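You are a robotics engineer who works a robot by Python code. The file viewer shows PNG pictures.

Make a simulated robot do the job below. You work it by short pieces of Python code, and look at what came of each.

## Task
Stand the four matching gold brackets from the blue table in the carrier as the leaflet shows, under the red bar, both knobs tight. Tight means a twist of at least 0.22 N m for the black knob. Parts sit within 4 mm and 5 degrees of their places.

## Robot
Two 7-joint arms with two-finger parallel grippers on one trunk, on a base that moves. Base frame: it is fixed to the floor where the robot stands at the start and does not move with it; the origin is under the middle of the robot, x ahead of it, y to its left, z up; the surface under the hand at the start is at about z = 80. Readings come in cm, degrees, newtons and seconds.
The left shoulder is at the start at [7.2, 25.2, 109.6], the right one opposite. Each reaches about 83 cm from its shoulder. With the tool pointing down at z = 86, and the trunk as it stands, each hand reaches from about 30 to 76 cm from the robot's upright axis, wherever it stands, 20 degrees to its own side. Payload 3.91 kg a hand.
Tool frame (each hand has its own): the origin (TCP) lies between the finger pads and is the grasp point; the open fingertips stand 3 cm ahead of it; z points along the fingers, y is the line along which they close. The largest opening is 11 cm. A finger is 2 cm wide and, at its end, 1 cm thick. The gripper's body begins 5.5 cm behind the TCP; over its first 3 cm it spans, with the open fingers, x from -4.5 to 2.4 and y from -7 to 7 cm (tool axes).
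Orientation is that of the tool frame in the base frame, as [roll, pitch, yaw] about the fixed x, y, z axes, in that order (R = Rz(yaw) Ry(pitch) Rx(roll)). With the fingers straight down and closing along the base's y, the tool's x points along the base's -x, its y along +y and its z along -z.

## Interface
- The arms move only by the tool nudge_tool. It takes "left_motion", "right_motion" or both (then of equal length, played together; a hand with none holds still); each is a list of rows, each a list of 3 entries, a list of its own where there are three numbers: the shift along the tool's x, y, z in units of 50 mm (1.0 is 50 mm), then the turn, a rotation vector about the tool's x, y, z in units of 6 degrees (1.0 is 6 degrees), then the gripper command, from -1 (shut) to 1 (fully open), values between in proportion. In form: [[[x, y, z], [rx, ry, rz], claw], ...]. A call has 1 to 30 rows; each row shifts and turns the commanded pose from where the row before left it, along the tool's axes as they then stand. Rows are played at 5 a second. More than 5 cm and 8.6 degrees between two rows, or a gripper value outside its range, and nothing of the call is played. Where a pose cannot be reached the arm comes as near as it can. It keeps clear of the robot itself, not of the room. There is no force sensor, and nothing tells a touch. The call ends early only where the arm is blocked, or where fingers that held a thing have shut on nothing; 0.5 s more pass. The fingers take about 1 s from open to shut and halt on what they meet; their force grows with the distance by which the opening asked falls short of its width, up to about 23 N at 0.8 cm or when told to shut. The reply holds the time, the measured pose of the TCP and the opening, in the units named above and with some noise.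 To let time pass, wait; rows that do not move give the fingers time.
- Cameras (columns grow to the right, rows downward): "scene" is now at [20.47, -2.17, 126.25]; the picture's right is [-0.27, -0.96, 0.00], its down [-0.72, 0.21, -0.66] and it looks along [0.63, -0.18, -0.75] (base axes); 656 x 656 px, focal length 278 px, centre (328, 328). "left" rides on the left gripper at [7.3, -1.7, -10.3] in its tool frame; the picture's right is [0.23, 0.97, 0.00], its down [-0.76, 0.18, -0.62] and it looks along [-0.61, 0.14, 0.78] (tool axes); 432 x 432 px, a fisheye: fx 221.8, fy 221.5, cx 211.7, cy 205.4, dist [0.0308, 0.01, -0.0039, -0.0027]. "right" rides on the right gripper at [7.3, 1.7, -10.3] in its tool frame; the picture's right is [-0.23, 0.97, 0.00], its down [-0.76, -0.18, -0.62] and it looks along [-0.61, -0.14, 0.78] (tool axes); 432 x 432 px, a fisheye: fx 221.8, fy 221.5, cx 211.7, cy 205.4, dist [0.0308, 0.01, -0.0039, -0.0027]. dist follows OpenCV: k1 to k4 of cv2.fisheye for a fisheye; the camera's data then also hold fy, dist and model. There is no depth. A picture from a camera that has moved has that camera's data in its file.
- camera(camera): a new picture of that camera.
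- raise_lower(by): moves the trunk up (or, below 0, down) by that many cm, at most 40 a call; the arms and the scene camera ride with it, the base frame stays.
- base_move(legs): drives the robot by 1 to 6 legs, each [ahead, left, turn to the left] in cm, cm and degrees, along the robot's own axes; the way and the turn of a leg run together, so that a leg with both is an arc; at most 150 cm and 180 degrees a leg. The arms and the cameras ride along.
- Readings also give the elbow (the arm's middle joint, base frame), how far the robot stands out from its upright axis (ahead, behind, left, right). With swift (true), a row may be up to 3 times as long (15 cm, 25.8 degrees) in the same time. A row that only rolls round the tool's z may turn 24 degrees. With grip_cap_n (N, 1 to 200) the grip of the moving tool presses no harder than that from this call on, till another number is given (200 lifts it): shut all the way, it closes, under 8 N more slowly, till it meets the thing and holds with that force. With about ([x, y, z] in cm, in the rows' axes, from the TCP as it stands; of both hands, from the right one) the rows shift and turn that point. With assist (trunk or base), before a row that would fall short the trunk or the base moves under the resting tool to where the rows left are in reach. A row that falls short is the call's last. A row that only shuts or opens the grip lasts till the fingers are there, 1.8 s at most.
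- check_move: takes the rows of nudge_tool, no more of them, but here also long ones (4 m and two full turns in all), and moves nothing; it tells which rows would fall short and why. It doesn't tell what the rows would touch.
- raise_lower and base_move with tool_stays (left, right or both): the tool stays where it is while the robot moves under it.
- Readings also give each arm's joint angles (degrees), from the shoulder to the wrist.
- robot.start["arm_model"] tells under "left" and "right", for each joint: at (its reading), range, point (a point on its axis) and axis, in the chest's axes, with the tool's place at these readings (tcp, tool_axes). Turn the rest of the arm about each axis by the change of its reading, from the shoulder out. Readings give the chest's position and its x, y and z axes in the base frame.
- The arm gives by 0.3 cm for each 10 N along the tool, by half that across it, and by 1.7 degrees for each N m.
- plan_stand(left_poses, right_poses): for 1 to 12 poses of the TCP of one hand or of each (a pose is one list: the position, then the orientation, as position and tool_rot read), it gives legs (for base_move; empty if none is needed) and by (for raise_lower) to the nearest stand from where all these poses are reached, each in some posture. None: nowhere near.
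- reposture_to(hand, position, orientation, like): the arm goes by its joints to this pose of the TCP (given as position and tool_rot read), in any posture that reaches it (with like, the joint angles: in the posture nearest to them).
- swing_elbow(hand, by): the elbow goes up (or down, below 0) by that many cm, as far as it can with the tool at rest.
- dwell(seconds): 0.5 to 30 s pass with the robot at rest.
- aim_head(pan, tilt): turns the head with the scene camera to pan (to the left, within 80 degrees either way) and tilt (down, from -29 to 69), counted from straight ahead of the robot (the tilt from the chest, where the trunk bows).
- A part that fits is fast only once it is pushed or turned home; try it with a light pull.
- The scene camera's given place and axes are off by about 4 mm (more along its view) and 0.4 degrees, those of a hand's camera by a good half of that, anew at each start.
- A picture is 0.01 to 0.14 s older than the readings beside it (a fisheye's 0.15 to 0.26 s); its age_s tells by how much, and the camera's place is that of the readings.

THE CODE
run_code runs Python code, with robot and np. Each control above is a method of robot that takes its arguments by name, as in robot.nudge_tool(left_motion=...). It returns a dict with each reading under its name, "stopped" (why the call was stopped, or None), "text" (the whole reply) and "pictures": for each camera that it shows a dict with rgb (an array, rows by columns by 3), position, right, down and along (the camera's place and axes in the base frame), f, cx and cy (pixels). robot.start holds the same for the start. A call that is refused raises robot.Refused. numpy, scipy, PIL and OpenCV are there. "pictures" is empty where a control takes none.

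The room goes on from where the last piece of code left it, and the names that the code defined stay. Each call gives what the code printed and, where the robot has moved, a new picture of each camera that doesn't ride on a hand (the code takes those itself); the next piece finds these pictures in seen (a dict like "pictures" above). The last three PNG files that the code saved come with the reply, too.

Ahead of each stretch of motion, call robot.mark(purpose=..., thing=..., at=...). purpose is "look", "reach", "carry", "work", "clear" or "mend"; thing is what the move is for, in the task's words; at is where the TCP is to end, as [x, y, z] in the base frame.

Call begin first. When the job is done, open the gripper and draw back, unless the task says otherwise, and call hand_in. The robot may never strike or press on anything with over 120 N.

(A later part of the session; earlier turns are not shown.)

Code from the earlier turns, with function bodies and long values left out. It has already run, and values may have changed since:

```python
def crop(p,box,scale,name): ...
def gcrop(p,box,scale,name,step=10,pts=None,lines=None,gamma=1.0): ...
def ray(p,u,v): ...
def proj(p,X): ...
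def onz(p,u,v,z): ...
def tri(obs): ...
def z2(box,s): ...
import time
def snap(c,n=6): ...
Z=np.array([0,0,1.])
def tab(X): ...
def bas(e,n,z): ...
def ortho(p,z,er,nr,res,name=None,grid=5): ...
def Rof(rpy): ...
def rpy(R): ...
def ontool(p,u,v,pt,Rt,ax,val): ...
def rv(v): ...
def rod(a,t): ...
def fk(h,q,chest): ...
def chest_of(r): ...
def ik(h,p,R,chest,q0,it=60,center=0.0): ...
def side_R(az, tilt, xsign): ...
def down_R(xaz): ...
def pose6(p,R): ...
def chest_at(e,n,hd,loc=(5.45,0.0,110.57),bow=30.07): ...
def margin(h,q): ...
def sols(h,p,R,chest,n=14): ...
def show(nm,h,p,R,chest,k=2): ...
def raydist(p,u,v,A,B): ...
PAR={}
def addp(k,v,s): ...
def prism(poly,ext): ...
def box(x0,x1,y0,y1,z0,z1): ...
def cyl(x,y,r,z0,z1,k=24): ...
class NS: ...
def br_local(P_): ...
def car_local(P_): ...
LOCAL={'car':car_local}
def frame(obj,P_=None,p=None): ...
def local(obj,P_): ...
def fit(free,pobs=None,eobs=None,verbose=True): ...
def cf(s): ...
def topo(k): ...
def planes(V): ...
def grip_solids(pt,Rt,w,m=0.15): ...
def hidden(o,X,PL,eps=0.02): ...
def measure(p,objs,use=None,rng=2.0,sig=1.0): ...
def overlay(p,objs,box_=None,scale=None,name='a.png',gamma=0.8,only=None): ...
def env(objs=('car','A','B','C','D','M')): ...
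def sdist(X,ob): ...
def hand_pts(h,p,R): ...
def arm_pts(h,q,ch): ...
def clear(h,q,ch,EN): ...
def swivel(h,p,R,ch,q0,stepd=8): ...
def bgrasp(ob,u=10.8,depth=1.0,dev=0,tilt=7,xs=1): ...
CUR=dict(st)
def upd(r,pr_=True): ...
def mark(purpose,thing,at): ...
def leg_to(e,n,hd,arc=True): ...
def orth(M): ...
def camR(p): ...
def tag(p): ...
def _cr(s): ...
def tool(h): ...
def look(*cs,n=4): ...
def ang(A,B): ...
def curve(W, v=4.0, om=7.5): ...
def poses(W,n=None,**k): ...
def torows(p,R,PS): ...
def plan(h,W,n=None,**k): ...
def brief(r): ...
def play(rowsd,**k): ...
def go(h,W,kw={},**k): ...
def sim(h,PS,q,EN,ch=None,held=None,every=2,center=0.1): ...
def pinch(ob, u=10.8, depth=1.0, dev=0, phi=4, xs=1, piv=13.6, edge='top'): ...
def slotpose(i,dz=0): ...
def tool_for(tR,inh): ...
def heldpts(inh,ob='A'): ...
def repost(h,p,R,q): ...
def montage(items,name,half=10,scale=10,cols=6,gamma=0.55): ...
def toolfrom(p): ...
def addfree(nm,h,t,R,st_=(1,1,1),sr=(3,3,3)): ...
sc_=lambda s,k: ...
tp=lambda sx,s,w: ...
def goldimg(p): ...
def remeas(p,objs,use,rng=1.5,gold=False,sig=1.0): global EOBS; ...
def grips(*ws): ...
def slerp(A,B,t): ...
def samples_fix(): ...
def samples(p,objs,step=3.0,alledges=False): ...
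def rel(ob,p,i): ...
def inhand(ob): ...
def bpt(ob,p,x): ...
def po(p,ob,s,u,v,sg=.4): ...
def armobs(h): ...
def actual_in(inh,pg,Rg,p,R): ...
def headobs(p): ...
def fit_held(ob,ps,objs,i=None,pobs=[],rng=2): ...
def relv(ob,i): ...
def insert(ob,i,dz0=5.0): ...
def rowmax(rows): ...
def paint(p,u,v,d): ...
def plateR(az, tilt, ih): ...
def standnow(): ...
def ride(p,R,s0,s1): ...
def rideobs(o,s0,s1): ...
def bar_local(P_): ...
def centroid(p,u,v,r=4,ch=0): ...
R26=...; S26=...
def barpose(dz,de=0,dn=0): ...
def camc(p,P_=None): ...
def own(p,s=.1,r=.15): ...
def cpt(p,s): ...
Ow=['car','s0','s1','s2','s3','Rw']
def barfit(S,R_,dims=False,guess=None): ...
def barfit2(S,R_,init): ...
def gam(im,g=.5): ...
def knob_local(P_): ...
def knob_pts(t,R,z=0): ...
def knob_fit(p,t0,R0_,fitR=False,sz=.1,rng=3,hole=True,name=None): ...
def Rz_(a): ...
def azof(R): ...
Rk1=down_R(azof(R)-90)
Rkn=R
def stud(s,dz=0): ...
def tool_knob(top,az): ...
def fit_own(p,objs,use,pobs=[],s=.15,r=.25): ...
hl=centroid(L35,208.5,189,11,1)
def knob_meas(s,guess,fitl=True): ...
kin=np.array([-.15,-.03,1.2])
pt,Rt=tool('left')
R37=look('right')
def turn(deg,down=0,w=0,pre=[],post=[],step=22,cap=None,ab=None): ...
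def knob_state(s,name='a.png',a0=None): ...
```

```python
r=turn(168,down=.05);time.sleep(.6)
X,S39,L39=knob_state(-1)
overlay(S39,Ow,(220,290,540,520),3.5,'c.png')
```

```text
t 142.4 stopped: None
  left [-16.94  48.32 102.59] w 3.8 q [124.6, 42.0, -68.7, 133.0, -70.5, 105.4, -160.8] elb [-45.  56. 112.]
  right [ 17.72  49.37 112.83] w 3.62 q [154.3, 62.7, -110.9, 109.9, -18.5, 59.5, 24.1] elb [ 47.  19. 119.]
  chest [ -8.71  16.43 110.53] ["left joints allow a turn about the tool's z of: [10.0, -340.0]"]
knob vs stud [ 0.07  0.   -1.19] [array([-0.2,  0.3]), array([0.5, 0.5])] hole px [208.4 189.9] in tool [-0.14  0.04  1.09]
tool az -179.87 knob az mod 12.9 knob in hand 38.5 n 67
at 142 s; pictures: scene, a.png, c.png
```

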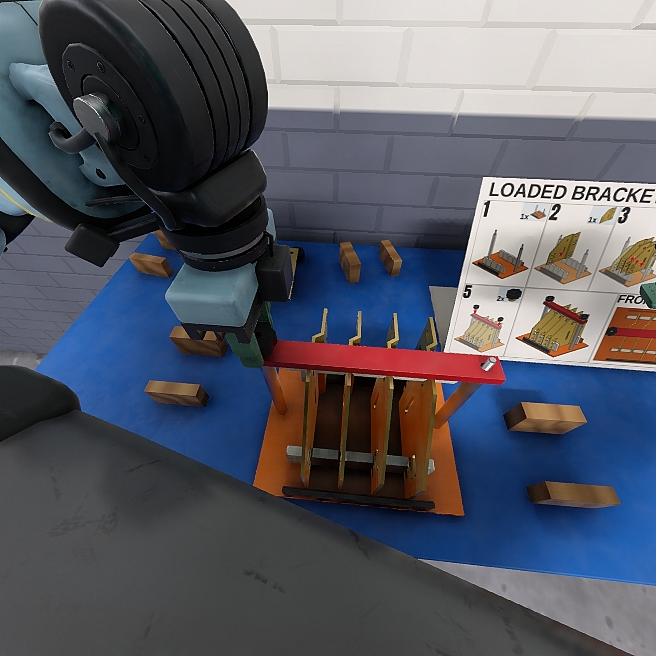

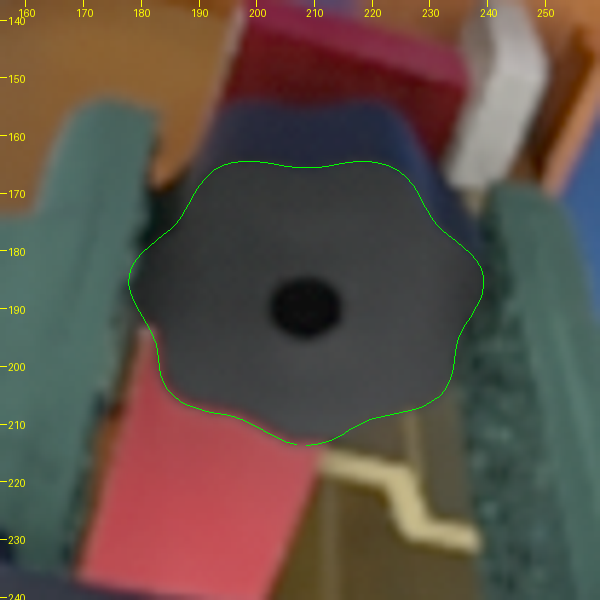

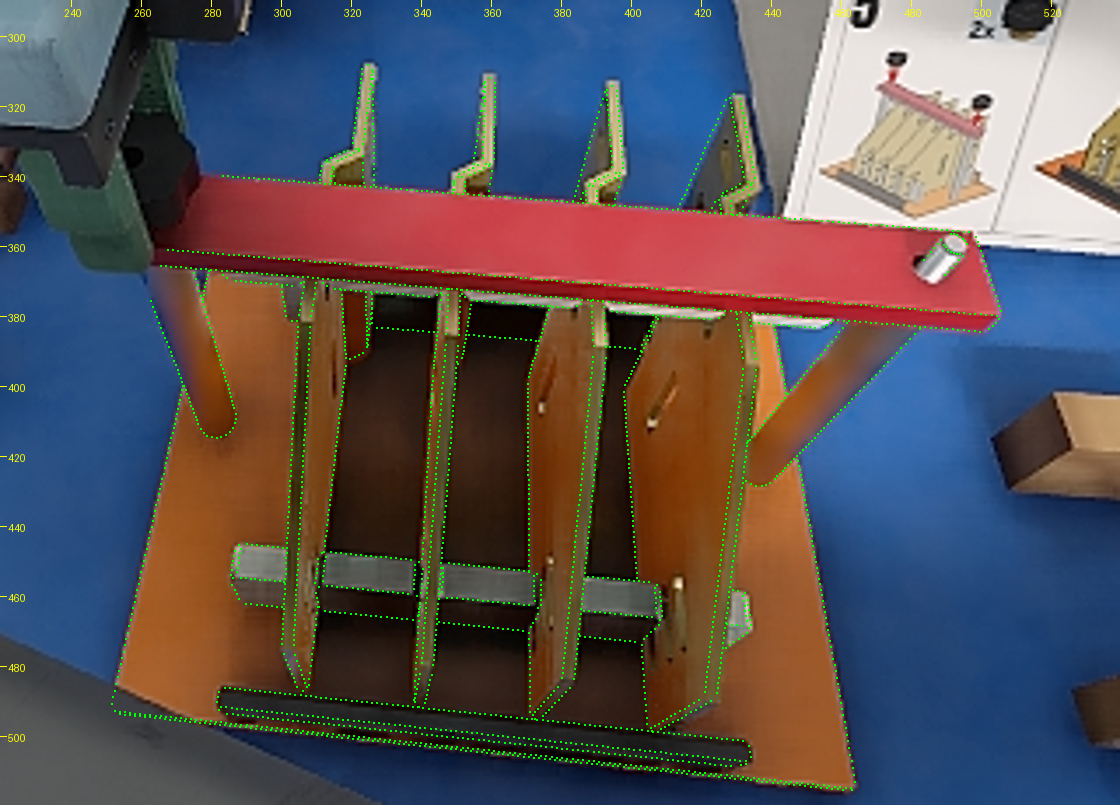

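```python
def barchk():
    S,R_=look('scene','right',n=4);S['own']=S26['own'];R_['own']=R26['own']
    LOCAL['Rt']=bar_local;addfree('Rt',None,*frame('Rw'),st_=(.1,.1,.3),sr=(.7,.7,.3))
    for it in range(3): fit(['Rt.'],pobs=[],eobs=sum([measure(p,['car','Rt','K'],use=['Rt'],rng=3 if it==0 else 1.5) for p in(S,R_)],[]),verbose=False)
    t,R=frame('Rt');t0,R0_=barpose(0);print('bar ends',[R0_.T@(t+R@x-t0-R0_@x) for x in([-12.5,0,0],[12.5,0,0])]);return R_
barchk()
r=turn(-360*6/7,w=5.2,pre=grips(5.2),post=grips(0),step=23.5);time.sleep(.5)
X,S40,L40=knob_state(-1,'b.png')
r=turn(150,down=.07);time.sleep(.6)
X,S41,L41=knob_state(-1);R41=barchk();gcrop(R41,(165,100,225,140),14,'c.png',gamma=.7)
```

```text
bar ends [array([0.03, 0.09, 0.18]), array([0.03, 0.12, 0.07])]
t 146.9 stopped: None
  left [-17.    48.47 102.29] w 3.79 q [154.0, 44.2, -101.3, 133.0, -63.5, 83.7, 138.4] elb [-48.  51. 123.]
  right [ 17.72  49.41 112.81] w 3.62 q [154.3, 62.7, -110.8, 109.8, -18.5, 59.5, 24.1] elb [ 47.  19. 119.]
  chest [ -8.7   16.47 110.5 ] ["left joints allow a turn about the tool's z of: [320.0, -40.0]"]
knob vs stud [ 0.02  0.   -1.19] [array([-0.2,  0.1]), array([0.3, 0.1])] hole px [207.9 195.1] in tool [-0.17 -0.03  0.83]
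tool az 128.93 knob az mod 12.8 knob in hand 38.1 n 60
t 149.0 stopped: None
  left [-16.65  48.18 102.23] w 3.78 q [136.7, 43.9, -82.7, 133.2, -68.4, 95.4, -5.7] elb [-47.  54. 117.]
  right [ 17.75  49.4  112.82] w 3.62 q [154.3, 62.7, -110.9, 109.9, -18.5, 59.5, 24.1] elb [ 47.  19. 119.]
  chest [ -8.68  16.47 110.54] ["left joints allow a turn about the tool's z of: [170.0, -190.0]"]
knob vs stud [ 0.02  0.04 -1.38] [array([0.3, 0.3]), array([-0.2,  0.7])] hole px [208.1 195.3] in tool [-0.29  0.01  0.78]
tool az -21.50 knob az mod 17.8 knob in hand 39.3 n 58
bar ends [array([-0.09,  0.01,  0.3 ]), array([-0.09,  0.03,  0.22])]
at 149 s; pictures: scene, b.png, a.png, c.png
```

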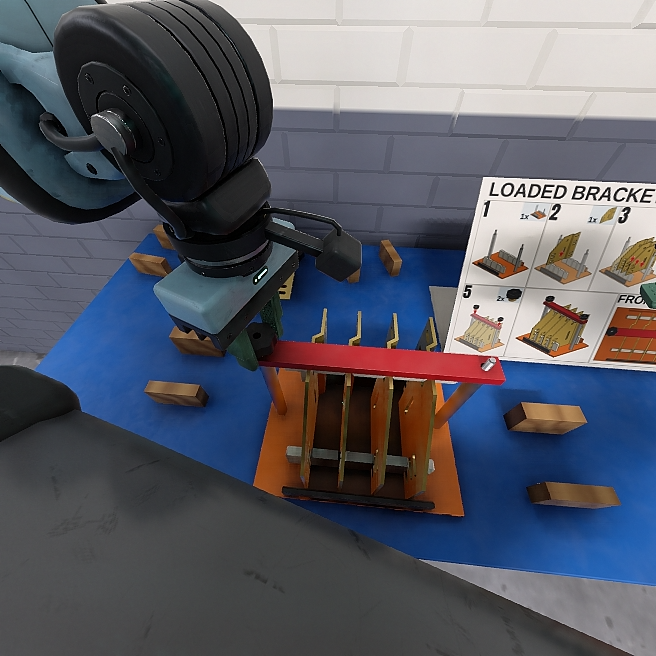

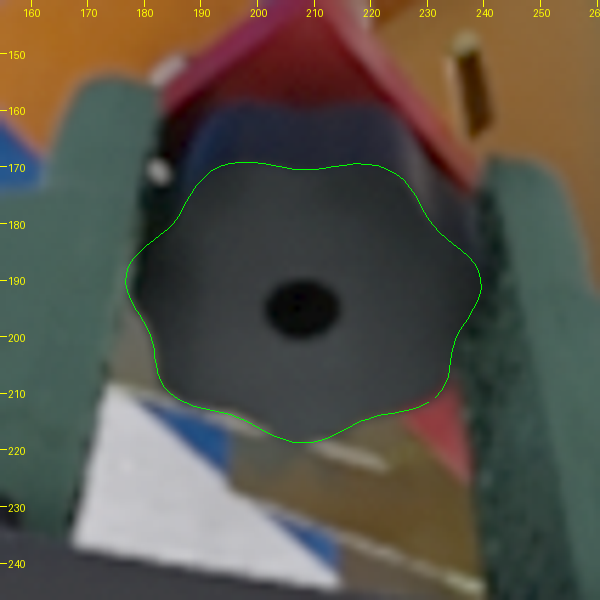

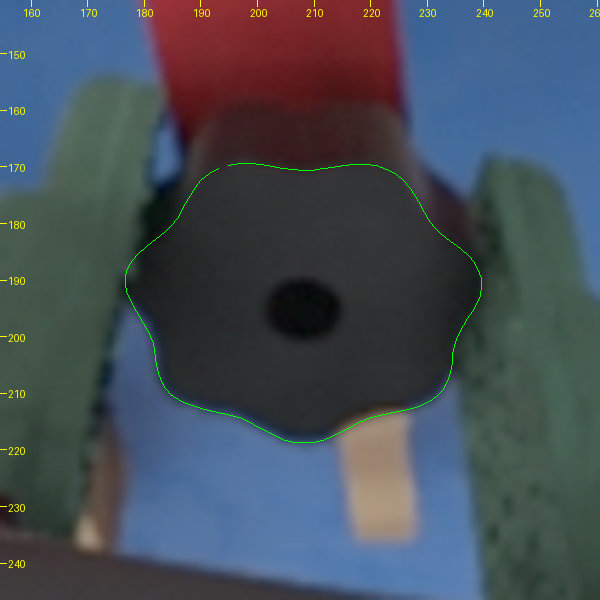

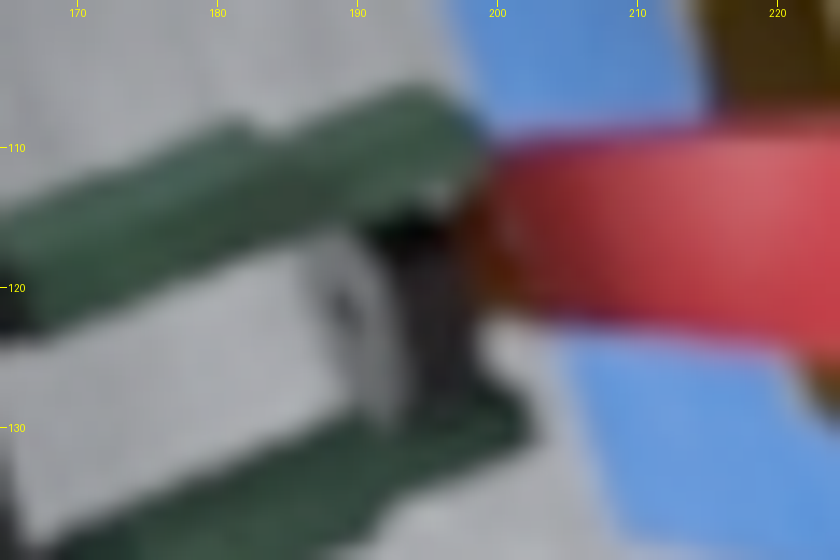

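```python
def inhand_knob(name=None):
    # the knob's centre and lobe angle in the tool frame, from the hand camera alone
    global hl
    L=look('left',n=4);pt,Rt=L['tool']['left'];hl=centroid(L,*hl,11,1);q=camc(L);X=pt+Rt@ontool(q,*hl,pt,Rt,2,.95);best=None
    for da in np.arange(0,51,8.6):
        t,R,x,n_=knob_fit(L,X,Rt@np.diag([1,-1,-1.])@rv([0,0,np.radians(da)]),sz=.2);s=n_-2*abs(x[3])
        if best is None or s>best[0]: best=(s,t,R)
    t,R,x,n_=knob_fit(L,*best[1:],sz=.2,name=name);a=(azof(R)-azof(Rt))%(360/7)
    print('   tool az %.2f knob in hand %.1f'%(azof(Rt),a),np.round(hl,1),'w',CUR['left_grip_width'],'z %.2f'%pt[2]);return a
r=turn(158.5,down=.05);time.sleep(.5);a=inhand_knob('a.png')
if abs(a-38.5)<2.5 and not r['stopped']:
    r=turn(-360*6/7,w=5.2,down=-.25,pre=grips(5.2),post=grips(0),step=23.5);time.sleep(.3)
    X,S42,L42=knob_state(-1,'b.png')
    r=turn(360*6/7,down=.11);time.sleep(.5);a=inhand_knob('c.png')
```

```text
t 151.1 stopped: None
  left [-17.01  48.33 102.27] w 3.78 q [124.1, 42.7, -69.9, 133.4, -71.3, 104.4, -161.5] elb [-46.  55. 113.]
  right [ 17.71  49.38 112.8 ] w 3.62 q [153.9, 62.7, -111.1, 109.9, -18.6, 59.3, 23.7] elb [ 47.  19. 119.]
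  chest [ -8.76  16.38 110.84] ["left joints allow a turn about the tool's z of: [10.0, -340.0]"]
   tool az -180.00 knob in hand 39.2 [207.9 194.9] w 3.78 z 102.21
t 155.6 stopped: None
  left [-16.88  48.57 102.45] w 3.79 q [151.9, 44.4, -98.9, 133.1, -64.2, 85.1, 139.3] elb [-48.  51. 123.]
  right [ 17.72  49.4  112.81] w 3.62 q [154.2, 62.7, -110.9, 109.9, -18.5, 59.5, 24.0] elb [ 47.  19. 119.]
  chest [ -8.89  16.39 110.55] ["left joints allow a turn about the tool's z of: [320.0, -40.0]"]
knob vs stud [ 0.01  0.   -1.31] [array([-0.,  0.]), array([0.1, 0. ])] hole px [208.3 192.1] in tool [-0.26  0.02  0.91]
tool az 128.79 knob az mod 13.8 knob in hand 39.3 n 58
t 159.1 stopped: None
  left [-16.97  48.28 102.23] w 3.78 q [125.7, 43.0, -71.3, 133.4, -71.0, 103.1, -161.9] elb [-46.  55. 113.]
  right [ 17.66  49.33 112.93] w 3.62 q [154.0, 62.7, -111.0, 109.9, -18.6, 59.4, 23.8] elb [ 47.  19. 119.]
  chest [ -8.9   16.41 110.8 ] ["left joints allow a turn about the tool's z of: [10.0, -340.0]"]
   tool az -179.95 knob in hand 38.3 [208.1 192.2] w 3.78 z 102.40
at 159 s; pictures: scene, a.png, b.png, c.png
```

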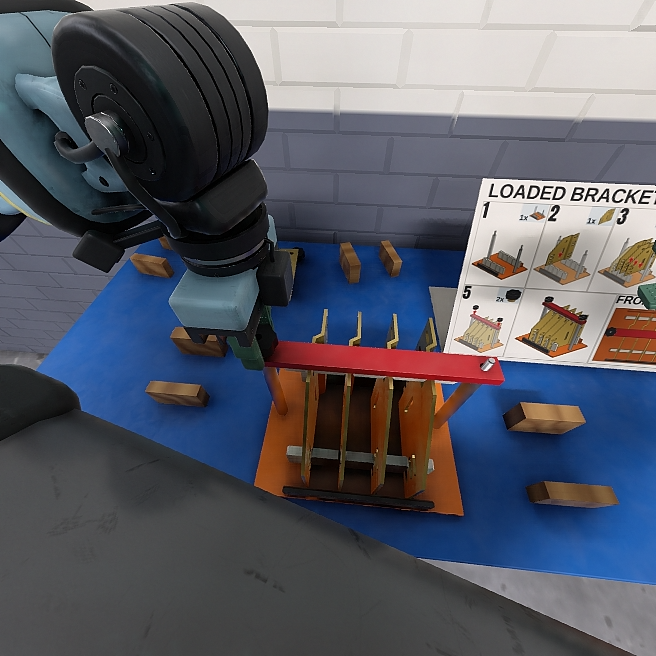

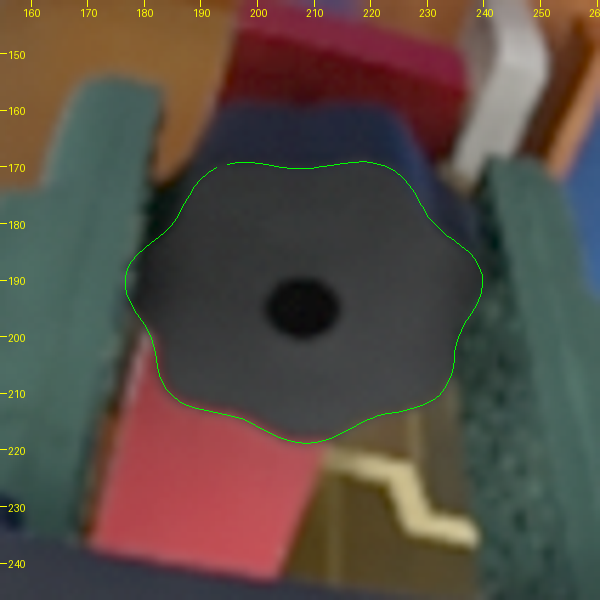

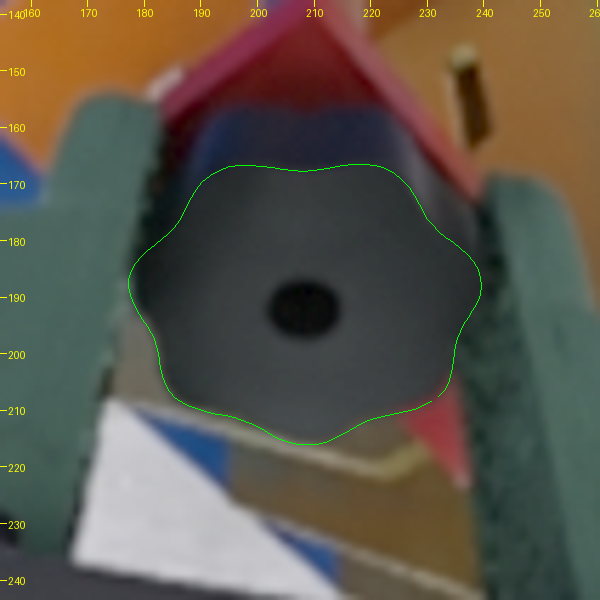

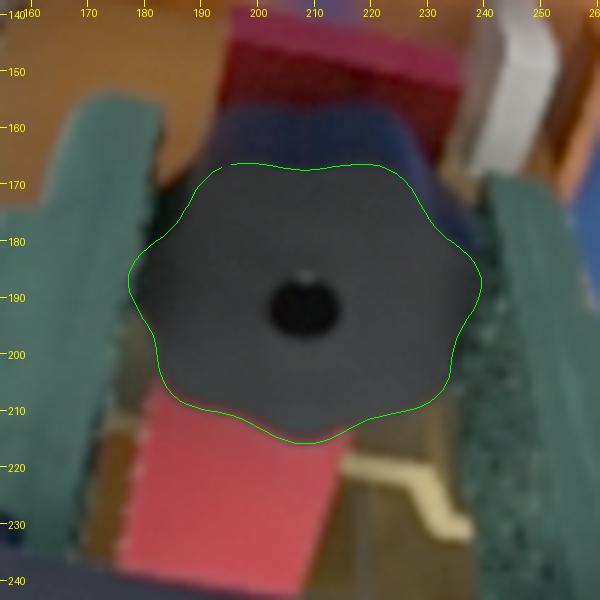

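```python
S43,L43,R43=look('scene','left','right',n=6);S43['own']=S26['own'];R43['own']=R26['own']
c0={k:PAR[k] for k in('car.e','car.n','car.psi','car.z')}
def carchk(ps,keep=False):
    old={k:PAR[k] for k in c0}
    for it in range(3): fit(['car.e','car.n','car.psi'],pobs=[],eobs=sum([measure(p,Ow,use=['car'],rng=3 if it==0 else 1.5) for p in ps],[]),verbose=False)
    print('carrier shift',{k:round(PAR[k]-c0[k],2) for k in c0})
    if not keep: PAR.update(old)
carchk([S43]);carchk([R43]);carchk([L43]);carchk([S42]);carchk([L39])
print(tab(L43['tool']['left'][0]),tab(L39['tool']['left'][0]),ang(L43['tool']['left'][1],L39['tool']['left'][1]))
overlay(S43,Ow,(220,290,540,520),3.5,'c.png');overlay(L43,Ow,(90,70,330,260),4,'a.png');overlay(L39,Ow,(90,70,330,260),4,'b.png')
```

```text
carrier shift {'car.e': np.float64(-0.0), 'car.n': np.float64(-0.0), 'car.psi': np.float64(-0.02), 'car.z': np.float64(0.0)}
carrier shift {'car.e': np.float64(-0.13), 'car.n': np.float64(-0.26), 'car.psi': np.float64(0.12), 'car.z': np.float64(0.0)}
carrier shift {'car.e': np.float64(-0.06), 'car.n': np.float64(-0.15), 'car.psi': np.float64(-0.78), 'car.z': np.float64(0.0)}
carrier shift {'car.e': np.float64(-0.01), 'car.n': np.float64(-0.01), 'car.psi': np.float64(-0.04), 'car.z': np.float64(0.0)}
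carrier shift {'car.e': np.float64(-0.03), 'car.n': np.float64(-0.88), 'car.psi': np.float64(-4.08), 'car.z': np.float64(0.0)}
[-16.88  48.42 102.4 ] [-16.81  48.3  102.75] 0.36231990915762763
at 159 s; pictures: c.png, a.png, b.png
```

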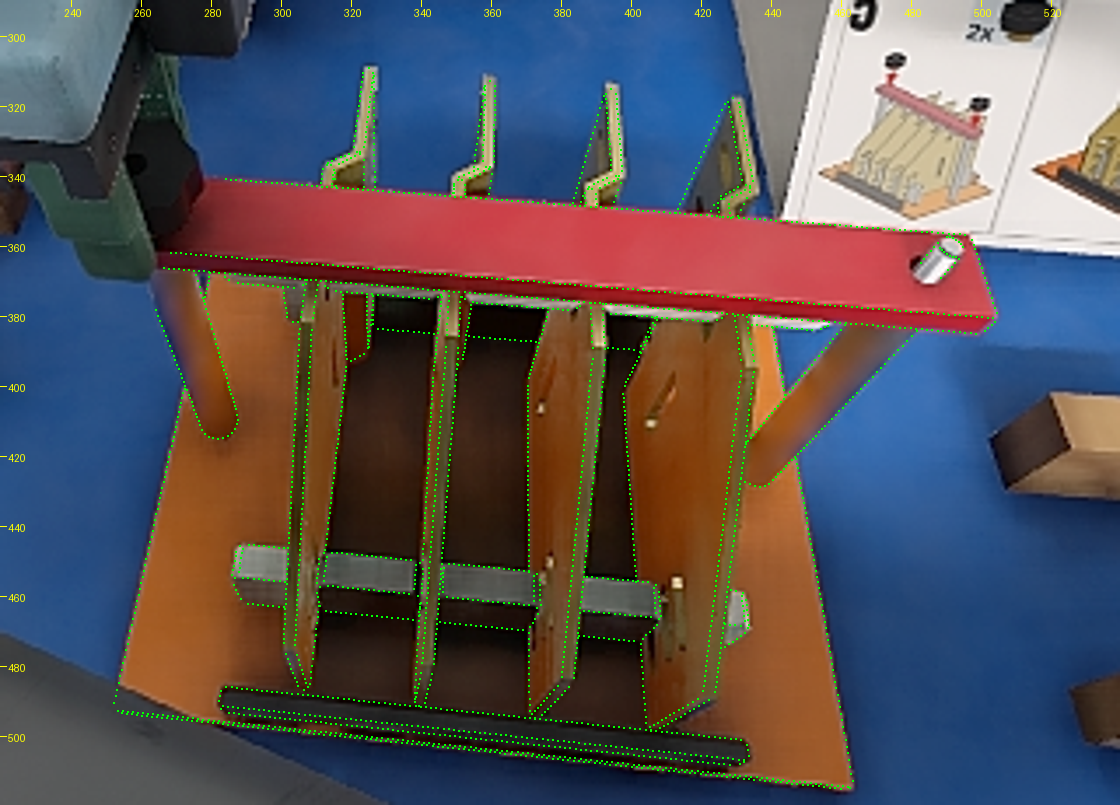

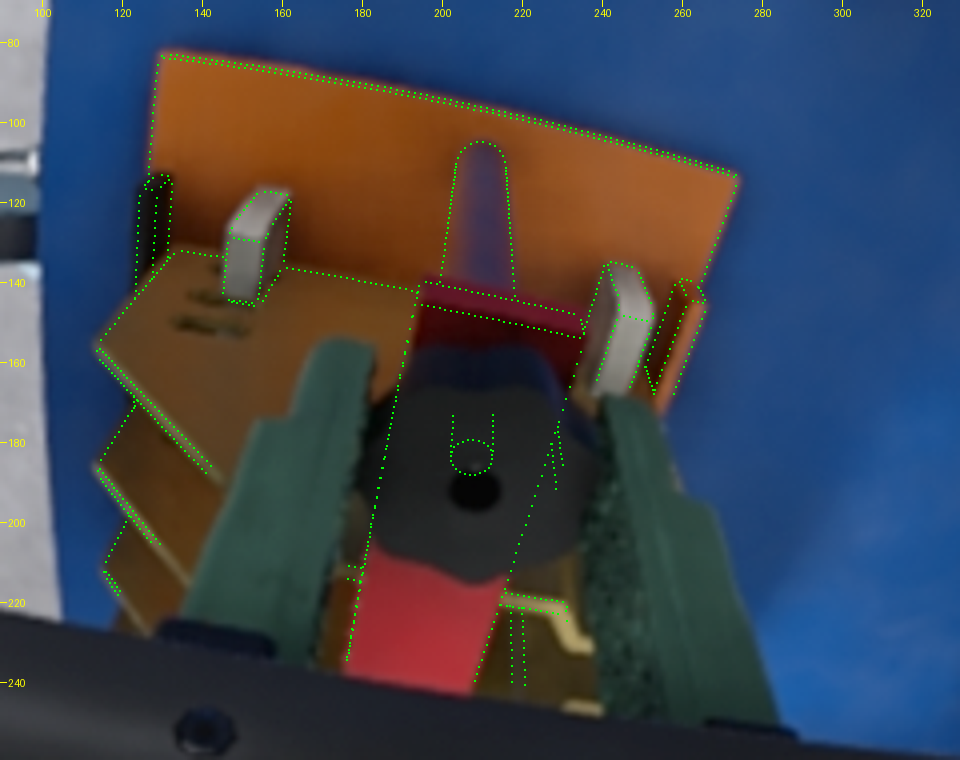

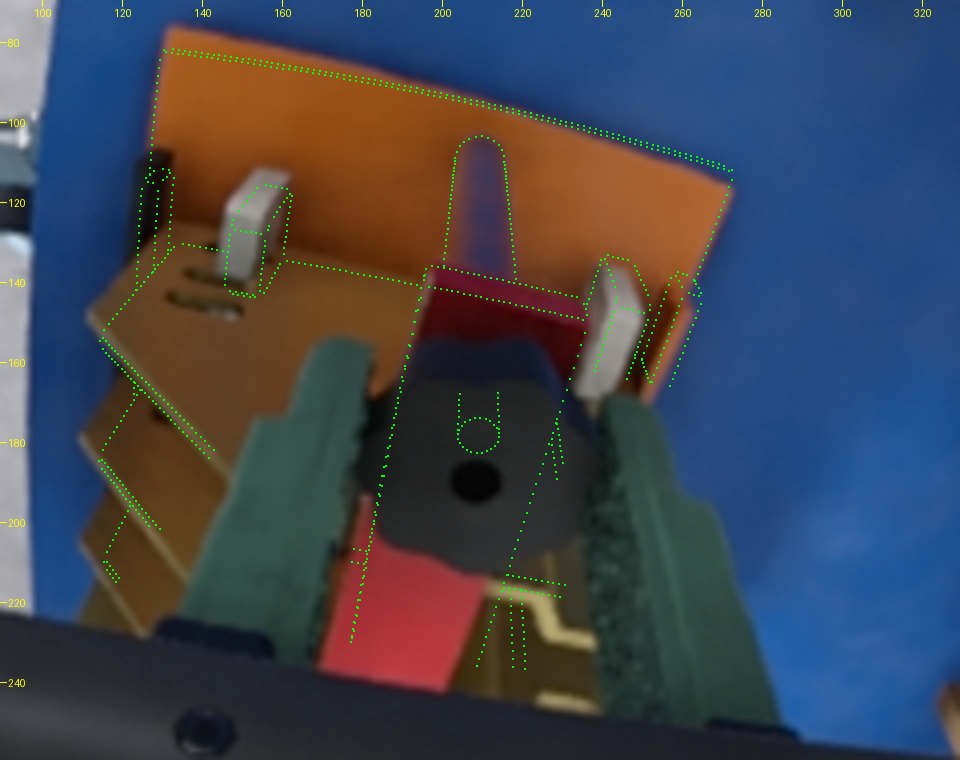

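```python
p,R=tool('left'); print(tab(p),azof(R))
print({k:v for k,v in CUR.items() if k not in ('pictures','text')})
```

```text
[-16.88  48.42 102.4 ] -179.9513069303239
{'stopped': None, 'time': 159.1, 'left_position': [51.08, 3.18, 102.23], 'left_tool_rot': [-179.9, -0.1, 74.2], 'left_grip_width': 3.78, 'left_joint angles': [125.7, 43.0, -71.3, 133.4, -71.0, 103.1, -161.9], 'left_elbow': [65.39, 29.37, 113.32], 'right_position': [42.66, -30.43, 112.93], 'right_tool_rot': [-118.0, -0.1, -23.5], 'right_grip_width': 3.62, 'right_joint angles': [154.0, 62.7, -111.0, 109.9, -18.6, 59.4, 23.8], 'right_elbow': [5.81, -50.74, 118.67], 'trunk travel left (down, up)': [-36.0, 15.4], 'robot x, y, heading': [13.05, 6.61, -30.8], 'stands out': [55.3, 30.3, 53.0, 60.9], 'chest position': [18.21, 4.1, 110.8], 'chest axes': [[0.7467, -0.4402, -0.4986], [0.5079, 0.8614, 0.0001], [0.4295, -0.2533, 0.8668]], 'head pan, tilt': [20.0, 52.1], 'arm_model': {'left': {'at': [-0.52, 134.68, 45.59, 104.48, 127.44, -85.81, 41.76], 'range': [[-66.0, 170.0], [-23.0, 147.0], [-147.0, 147.0], [2.0, 144.0], [-164.0, 164.0], [-115.0, 115.0], [-172.0, 172.0]], 'point': [[2.0, 18.2, 0.0], [2.0, 25.2, 0.0], [2.06, 32.3, 7.02], [4.32, 47.35, 24.91], [11.56, 42.51, 30.37], [25.77, 28.64, 36.84], [28.53, 28.64, 32.08]], 'axis': [[0.0, -1.0, 0.0], [1.0, 0.0, -0.009], [-0.0064, -0.711, -0.7032], [0.7099, 0.4921, -0.504], [-0.6803, 0.6642, -0.3097], [-0.5763, -0.746, -0.3338], [-0.5012, 0.0, 0.8653]], 'slides': [False, False, False, False, False, False, False], 'tcp': [35.29, 28.64, 20.4], 'tool_axes': [[-0.8653, 0.0, -0.5012], [0.0, 1.0, -0.0001], [0.5012, 0.0, -0.8653]]}, 'right': {'at': [139.19, 22.67, -67.91, 97.88, -66.29, 115.16, -95.75], 'range': [[-66.0, 170.0], [-23.0, 147.0], [-147.0, 147.0], [2.0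, 144.0], [-164.0, 164.0], [-115.0, 115.0], [-172.0, 172.0]], 'point': [[2.0, -18.2, 0.0], [2.0, -25.2, 0.0], [8.02, -29.05, 6.97], [21.92, -35.46, 24.79], [22.38, -27.41, 31.16], [19.6, -8.62, 39.84], [22.35, -8.61, 35.08]], 'axis': [[0.0, -1.0, 0.0], [0.7568, 0.0, -0.6536], [0.6031, -0.3855, 0.6983], [-0.796, -0.3469, 0.496], [-0.1333, 0.8998, 0.4155], [-0.8607, 0.1028, -0.4987], [0.5015, 0.0013, -0.8652]], 'slides': [False, False, False, False, False, False, False], 'tcp': [29.12, -8.59, 23.4], 'tool_axes': [[-0.8652, 0.0026, -0.5015], [0.0016, 1.0, 0.0024], [0.5015, 0.0013, -0.8652]]}}, "left joints allow a turn about the tool's z of": [10.0, -340.0], "right joints allow a turn about the tool's z of": [160.0, -220.0], 'stopped in leg 1': "the robot was blocked (the scanner: something stands in the base's way); the commanded pose is now the measured one"}
at 159 s; pictures: none, as the robot has not moved
```

```python
S,L,R_=look('scene','left','right',n=4)
from PIL import Image
Image.fromarray(S['rgb'].astype(np.uint8)).save('a.png');Image.fromarray(L['rgb'].astype(np.uint8)).resize((864,864)).save('b.png');Image.fromarray(R_['rgb'].astype(np.uint8)).resize((864,864)).save('c.png')
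```

```text
at 159 s; pictures: a.png, b.png, c.png
```

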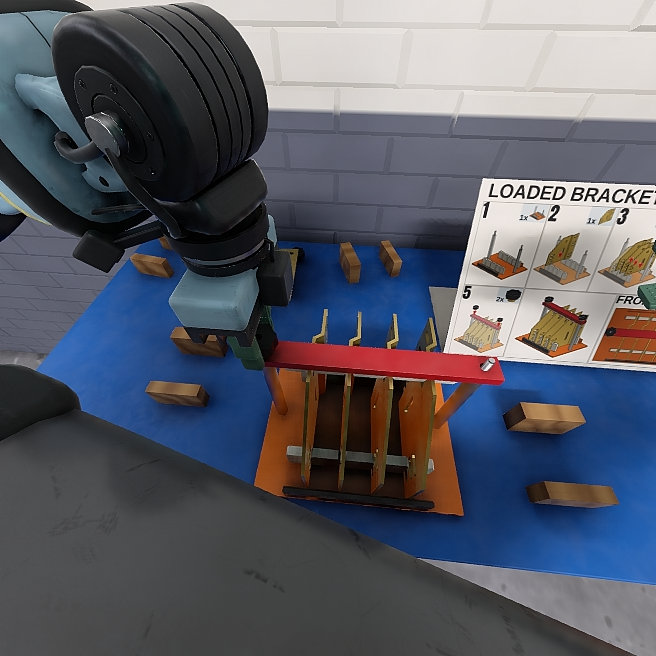

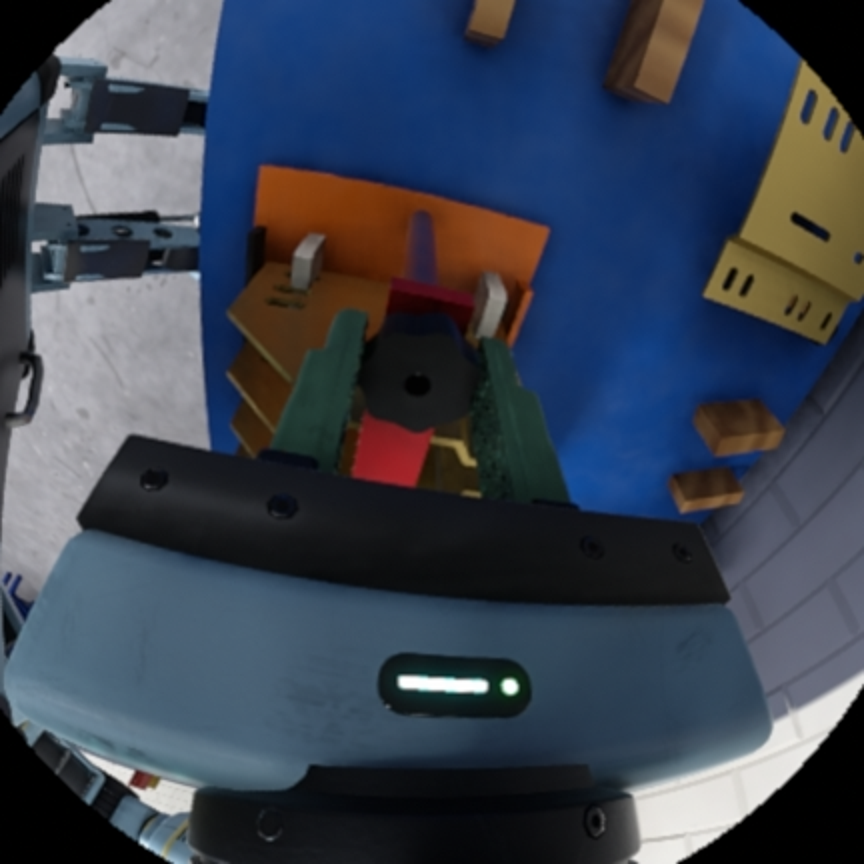

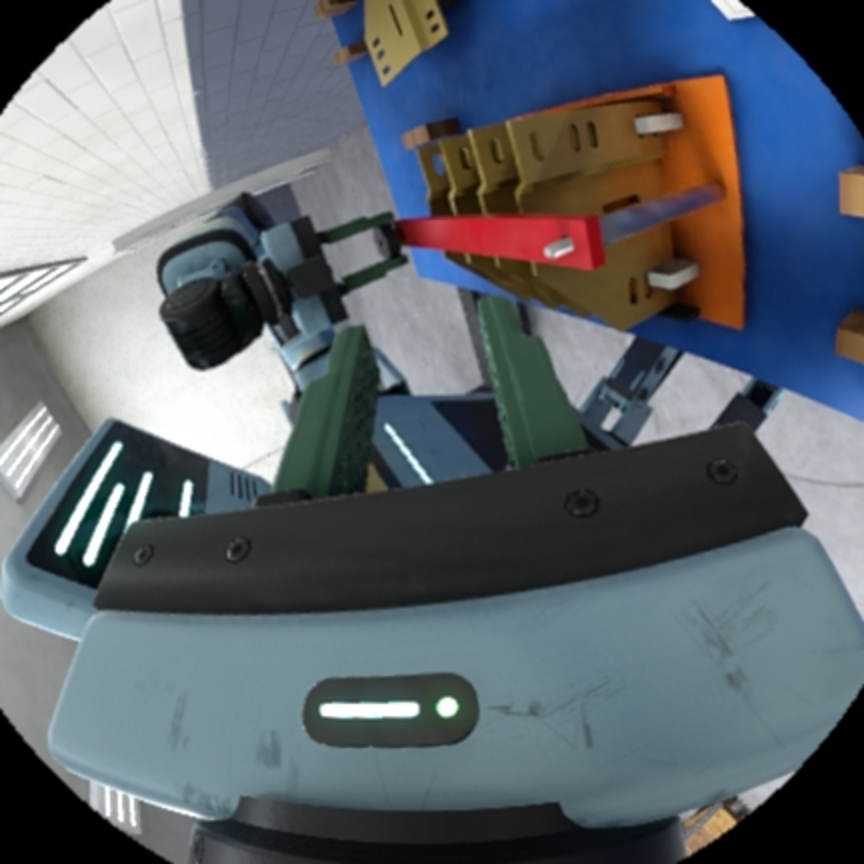

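```python
import time
mark('work','black knob',tool('left')[0])
turn(-360*6/7,w=5.2,pre=grips(5.2),post=grips(0),step=23.5)
time.sleep(.8)
X,S44,L44=knob_state(-1)
R44=barchk();carchk([S44])
gcrop(S44,(220,290,330,400),8,'b.png',gamma=.6)
```

```text
t 163.6 stopped: None
  left [-16.82  48.37 102.25] w 3.83 q [153.2, 44.1, -100.6, 133.1, -64.0, 84.0, 139.0] elb [-48.  51. 123.]
  right [ 17.7   49.44 112.92] w 3.62 q [154.2, 62.7, -110.9, 109.9, -18.5, 59.5, 24.0] elb [ 47.  19. 119.]
  chest [ -8.9   16.51 110.59] ["left joints allow a turn about the tool's z of: [320.0, -40.0]"]
knob vs stud [ 0.02 -0.   -1.4 ] [array([-0.1,  0. ]), array([0.1, 0.1])] hole px [208.4 191.7] in tool [-0.1  -0.09  0.92]
tool az 128.88 knob az mod 12.5 knob in hand 37.9 n 64
bar ends [array([-0.03,  0.11,  0.13]), array([-0.03,  0.09,  0.12])]
carrier shift {'car.e': np.float64(-0.01), 'car.n': np.float64(-0.01), 'car.psi': np.float64(-0.04), 'car.z': np.float64(0.0)}
at 164 s; pictures: scene, a.png, b.png
```

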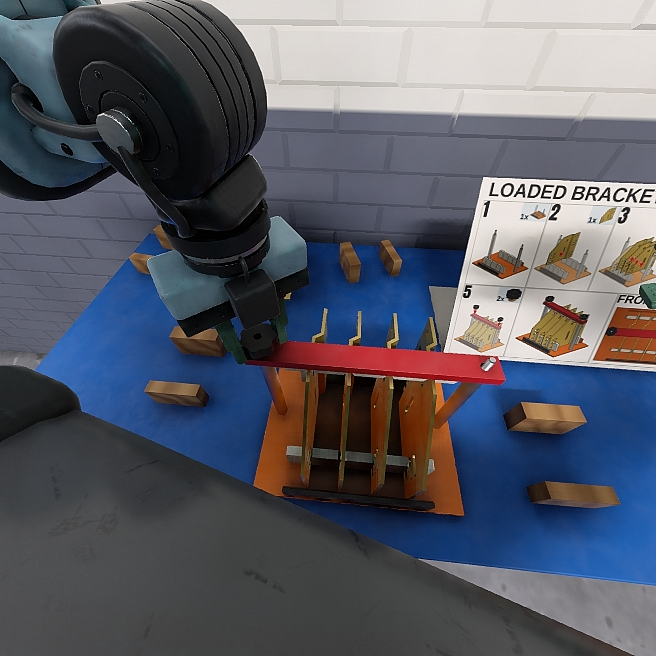

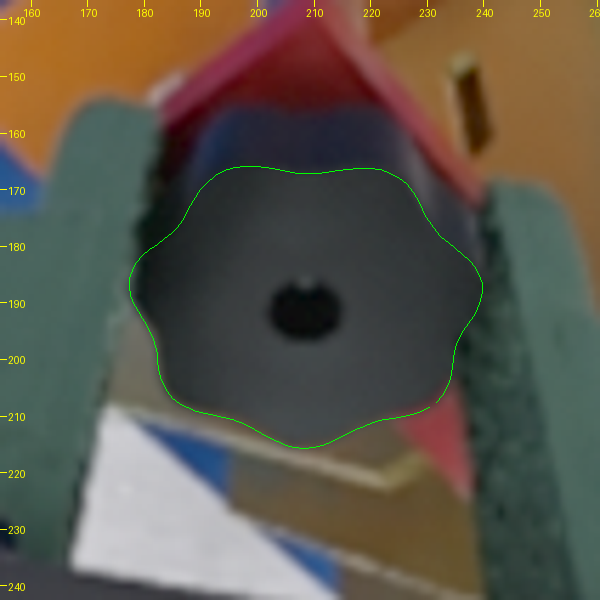

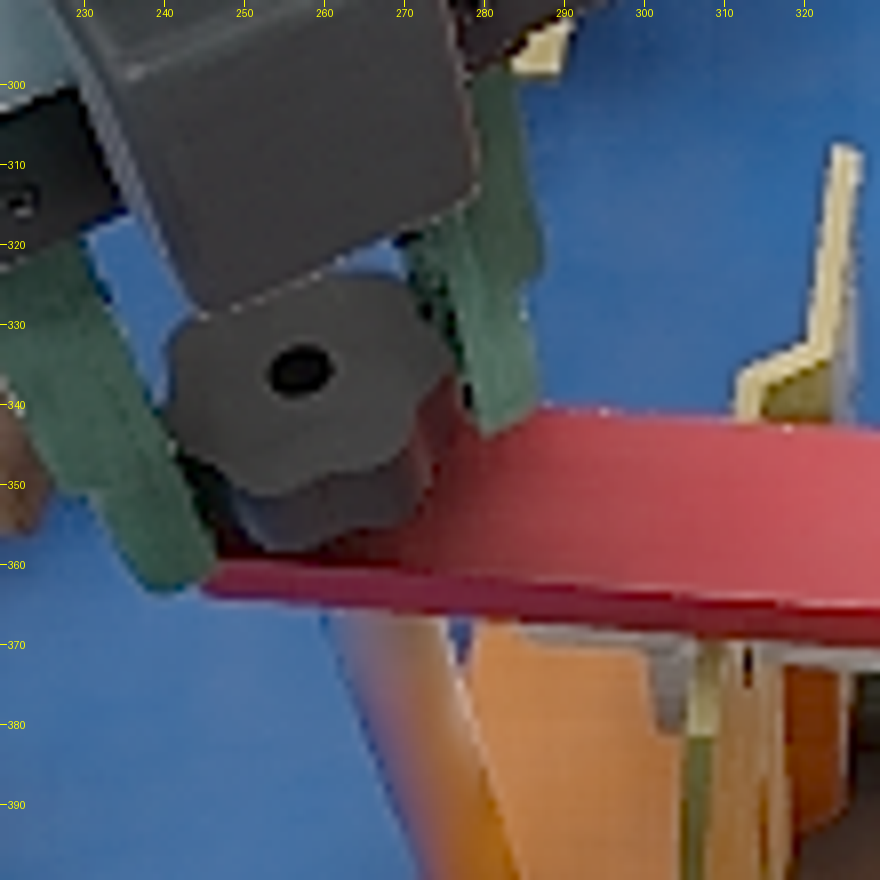

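```python
az0=azof(tool('left')[1])
turn(180,down=.06);time.sleep(.8);a1=inhand_knob('a.png');print('expected az',(az0-180+180)%360-180)
if abs(a1-38.3)<3:
    turn(360*6/7-180,down=.04);time.sleep(.8);a2=inhand_knob('b.png');print('expected az',(az0-360*6/7+180)%360-180)
R45=barchk();S45=look('scene');S45['own']=S26['own'];carchk([S45])
```

```text
t 165.8 stopped: None
  left [-16.74  48.33 102.16] w 3.82 q [132.8, 43.8, -78.6, 133.6, -69.4, 98.0, -34.3] elb [-46.  54. 116.]
  right [ 17.71  49.47 112.84] w 3.62 q [154.2, 62.7, -110.9, 109.9, -18.5, 59.5, 24.0] elb [ 47.  19. 119.]
  chest [ -8.78  16.4  110.58] ["left joints allow a turn about the tool's z of: [140.0, -220.0]"]
   tool az -51.18 knob in hand 37.9 [208.8 191.7] w 3.82 z 102.34
expected az -51.115761759160506
t 167.6 stopped: None
  left [-16.93  48.38 102.23] w 3.82 q [122.9, 42.2, -68.3, 133.6, -71.7, 105.3, -161.0] elb [-46.  55. 112.]
  right [ 17.76  49.45 112.84] w 3.62 q [154.0, 62.7, -111.0, 109.9, -18.6, 59.4, 23.8] elb [ 47.  19. 119.]
  chest [ -8.84  16.39 110.65] ["left joints allow a turn about the tool's z of: [10.0, -340.0]"]
   tool az 179.95 knob in hand 39.1 [208.3 191.5] w 3.82 z 102.21
expected az -179.68719033058906
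bar ends [array([-0.04, -0.04,  0.39]), array([-0.04,  0.04,  0.18])]
carrier shift {'car.e': np.float64(-0.0), 'car.n': np.float64(-0.01), 'car.psi': np.float64(-0.01), 'car.z': np.float64(0.0)}
at 168 s; pictures: scene, a.png, b.png
```

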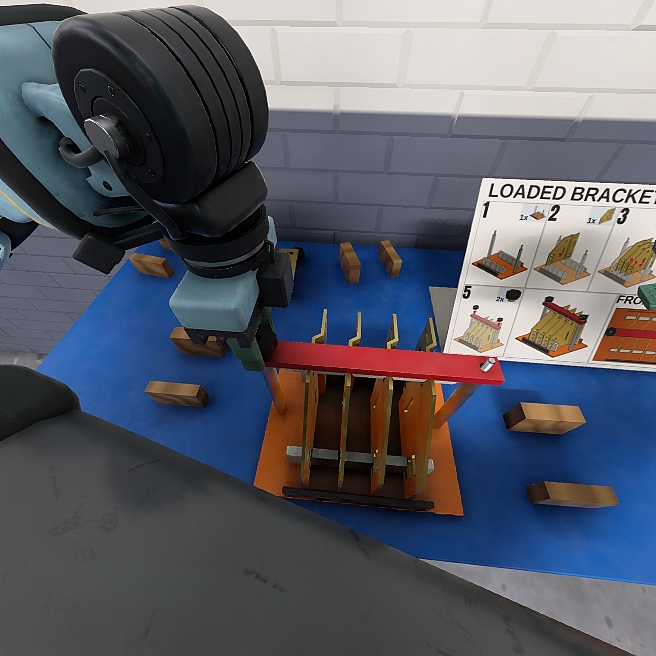

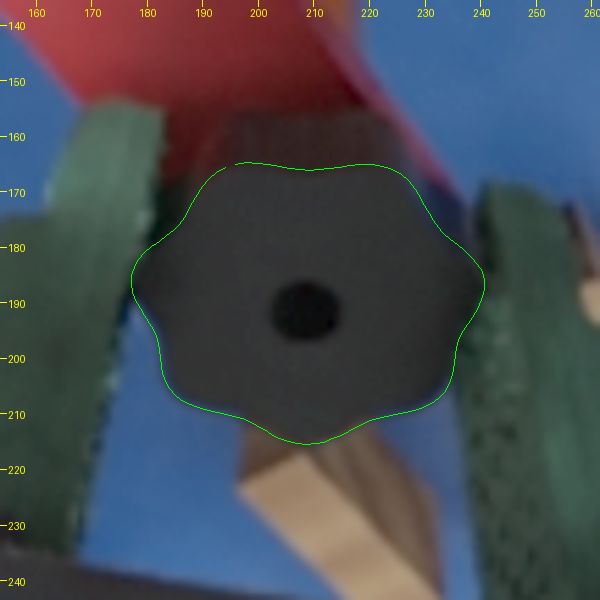

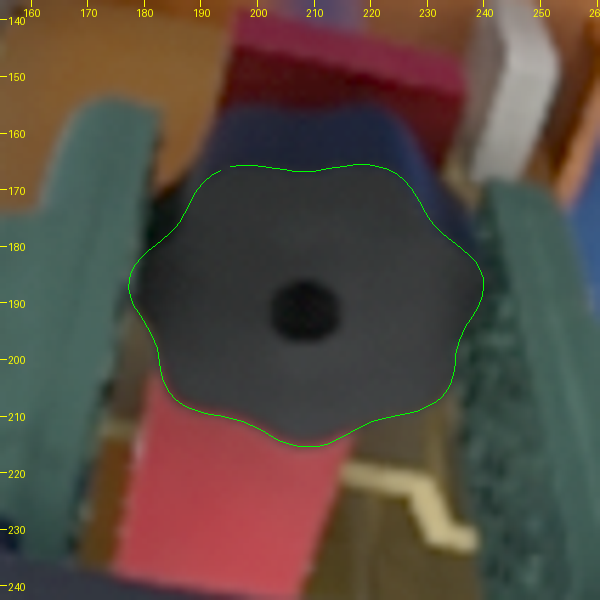

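```python
turn(-360*6/7,w=5.2,pre=grips(5.2),post=grips(0),step=23.5)
time.sleep(.8)
X,S46,L46=knob_state(-1)
R46=barchk();carchk([S46])
gcrop(R46,(160,85,240,165),10,'b.png',gamma=.6)
```

```text
t 172.1 stopped: None
  left [-16.94  48.48 102.17] w 3.71 q [153.5, 44.1, -101.0, 133.2, -64.0, 83.7, 139.0] elb [-47.  51. 123.]
  right [ 17.72  49.44 112.85] w 3.62 q [154.3, 62.7, -110.9, 109.8, -18.5, 59.5, 24.1] elb [ 47.  19. 119.]
  chest [ -8.76  16.57 110.33] ["left joints allow a turn about the tool's z of: [320.0, -40.0]"]
knob vs stud [ 0.02  0.01 -1.53] [array([-0.,  0.]), array([0.1, 0. ])] hole px [208.3 192.5] in tool [-0.19 -0.2   0.87]
tool az 128.94 knob az mod 12.9 knob in hand 38.2 n 59
bar ends [array([-0.04, -0.03,  0.38]), array([-0.04,  0.04,  0.18])]
carrier shift {'car.e': np.float64(-0.01), 'car.n': np.float64(-0.0), 'car.psi': np.float64(-0.05), 'car.z': np.float64(0.0)}
at 172 s; pictures: scene, a.png, b.png
```

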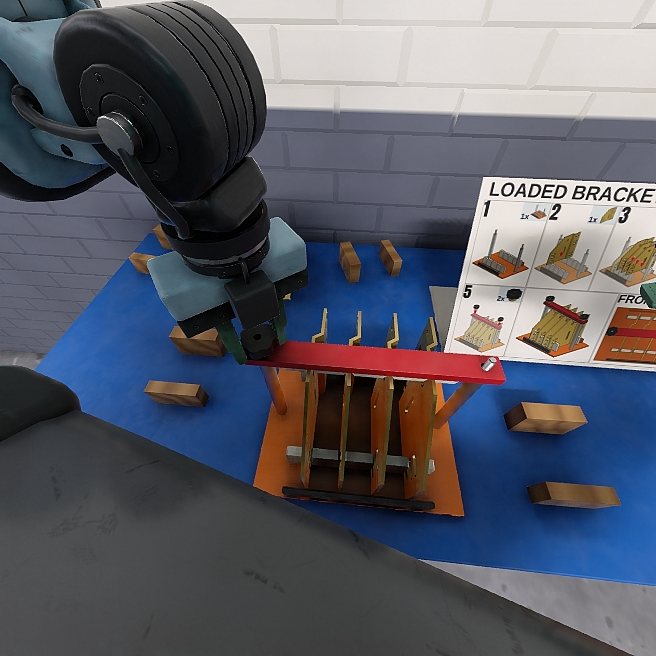

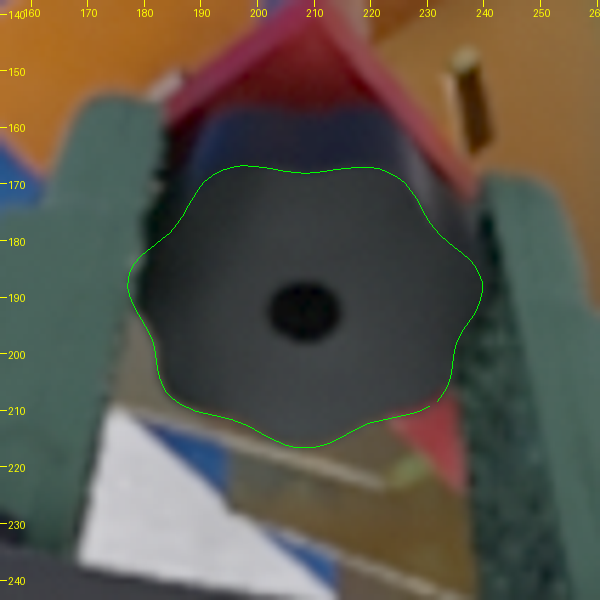

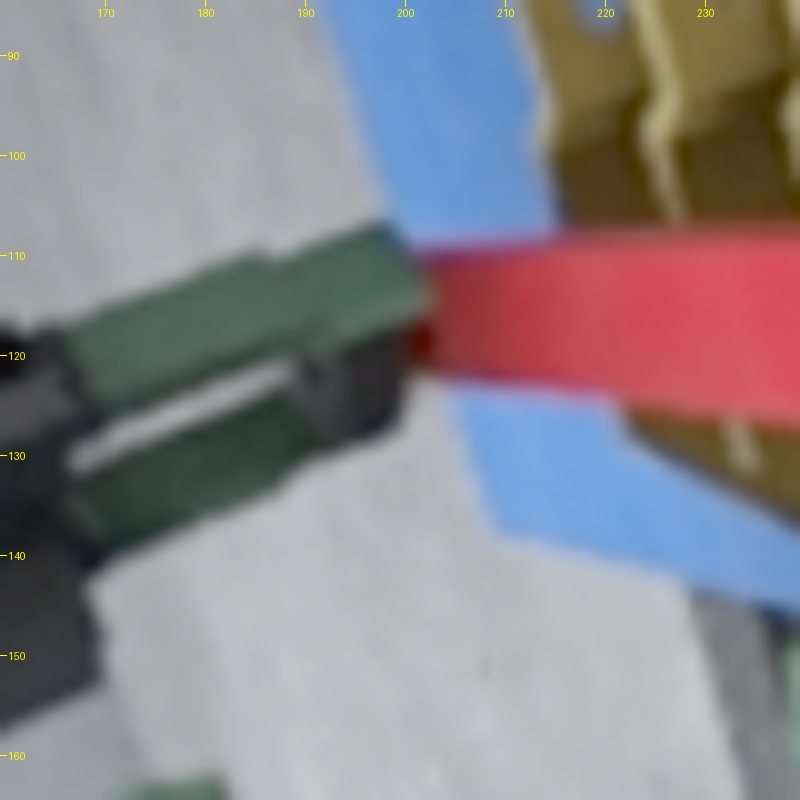

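```python
def cmp2(A,B,box,sc,name,g=.6):
    a=A['rgb'].astype(float);b=B['rgb'].astype(float)
    d=np.clip(128+(b-a*b.mean()/a.mean())*3,0,255).astype(np.uint8)
    ims=[Image.fromarray(x).crop(box).resize(((box[2]-box[0])*sc,(box[3]-box[1])*sc),Image.BICUBIC) for x in ((255*(a/255)**g).astype(np.uint8),(255*(b/255)**g).astype(np.uint8),d)]
    w,h=ims[0].size
    if w>h:
        M=Image.new('RGB',(w,3*h));[M.paste(im,(0,i*h)) for i,im in enumerate(ims)]
    else:
        M=Image.new('RGB',(3*w,h));[M.paste(im,(i*w,0)) for i,im in enumerate(ims)]
    M.save(name)
cmp2(S44,S46,(230,300,520,410),4,'a.png');cmp2(R44,R46,(170,80,330,150),6,'b.png');cmp2(L44,L46,(160,120,270,250),4,'c.png')
```

```text
at 172 s; pictures: a.png, b.png, c.png
```

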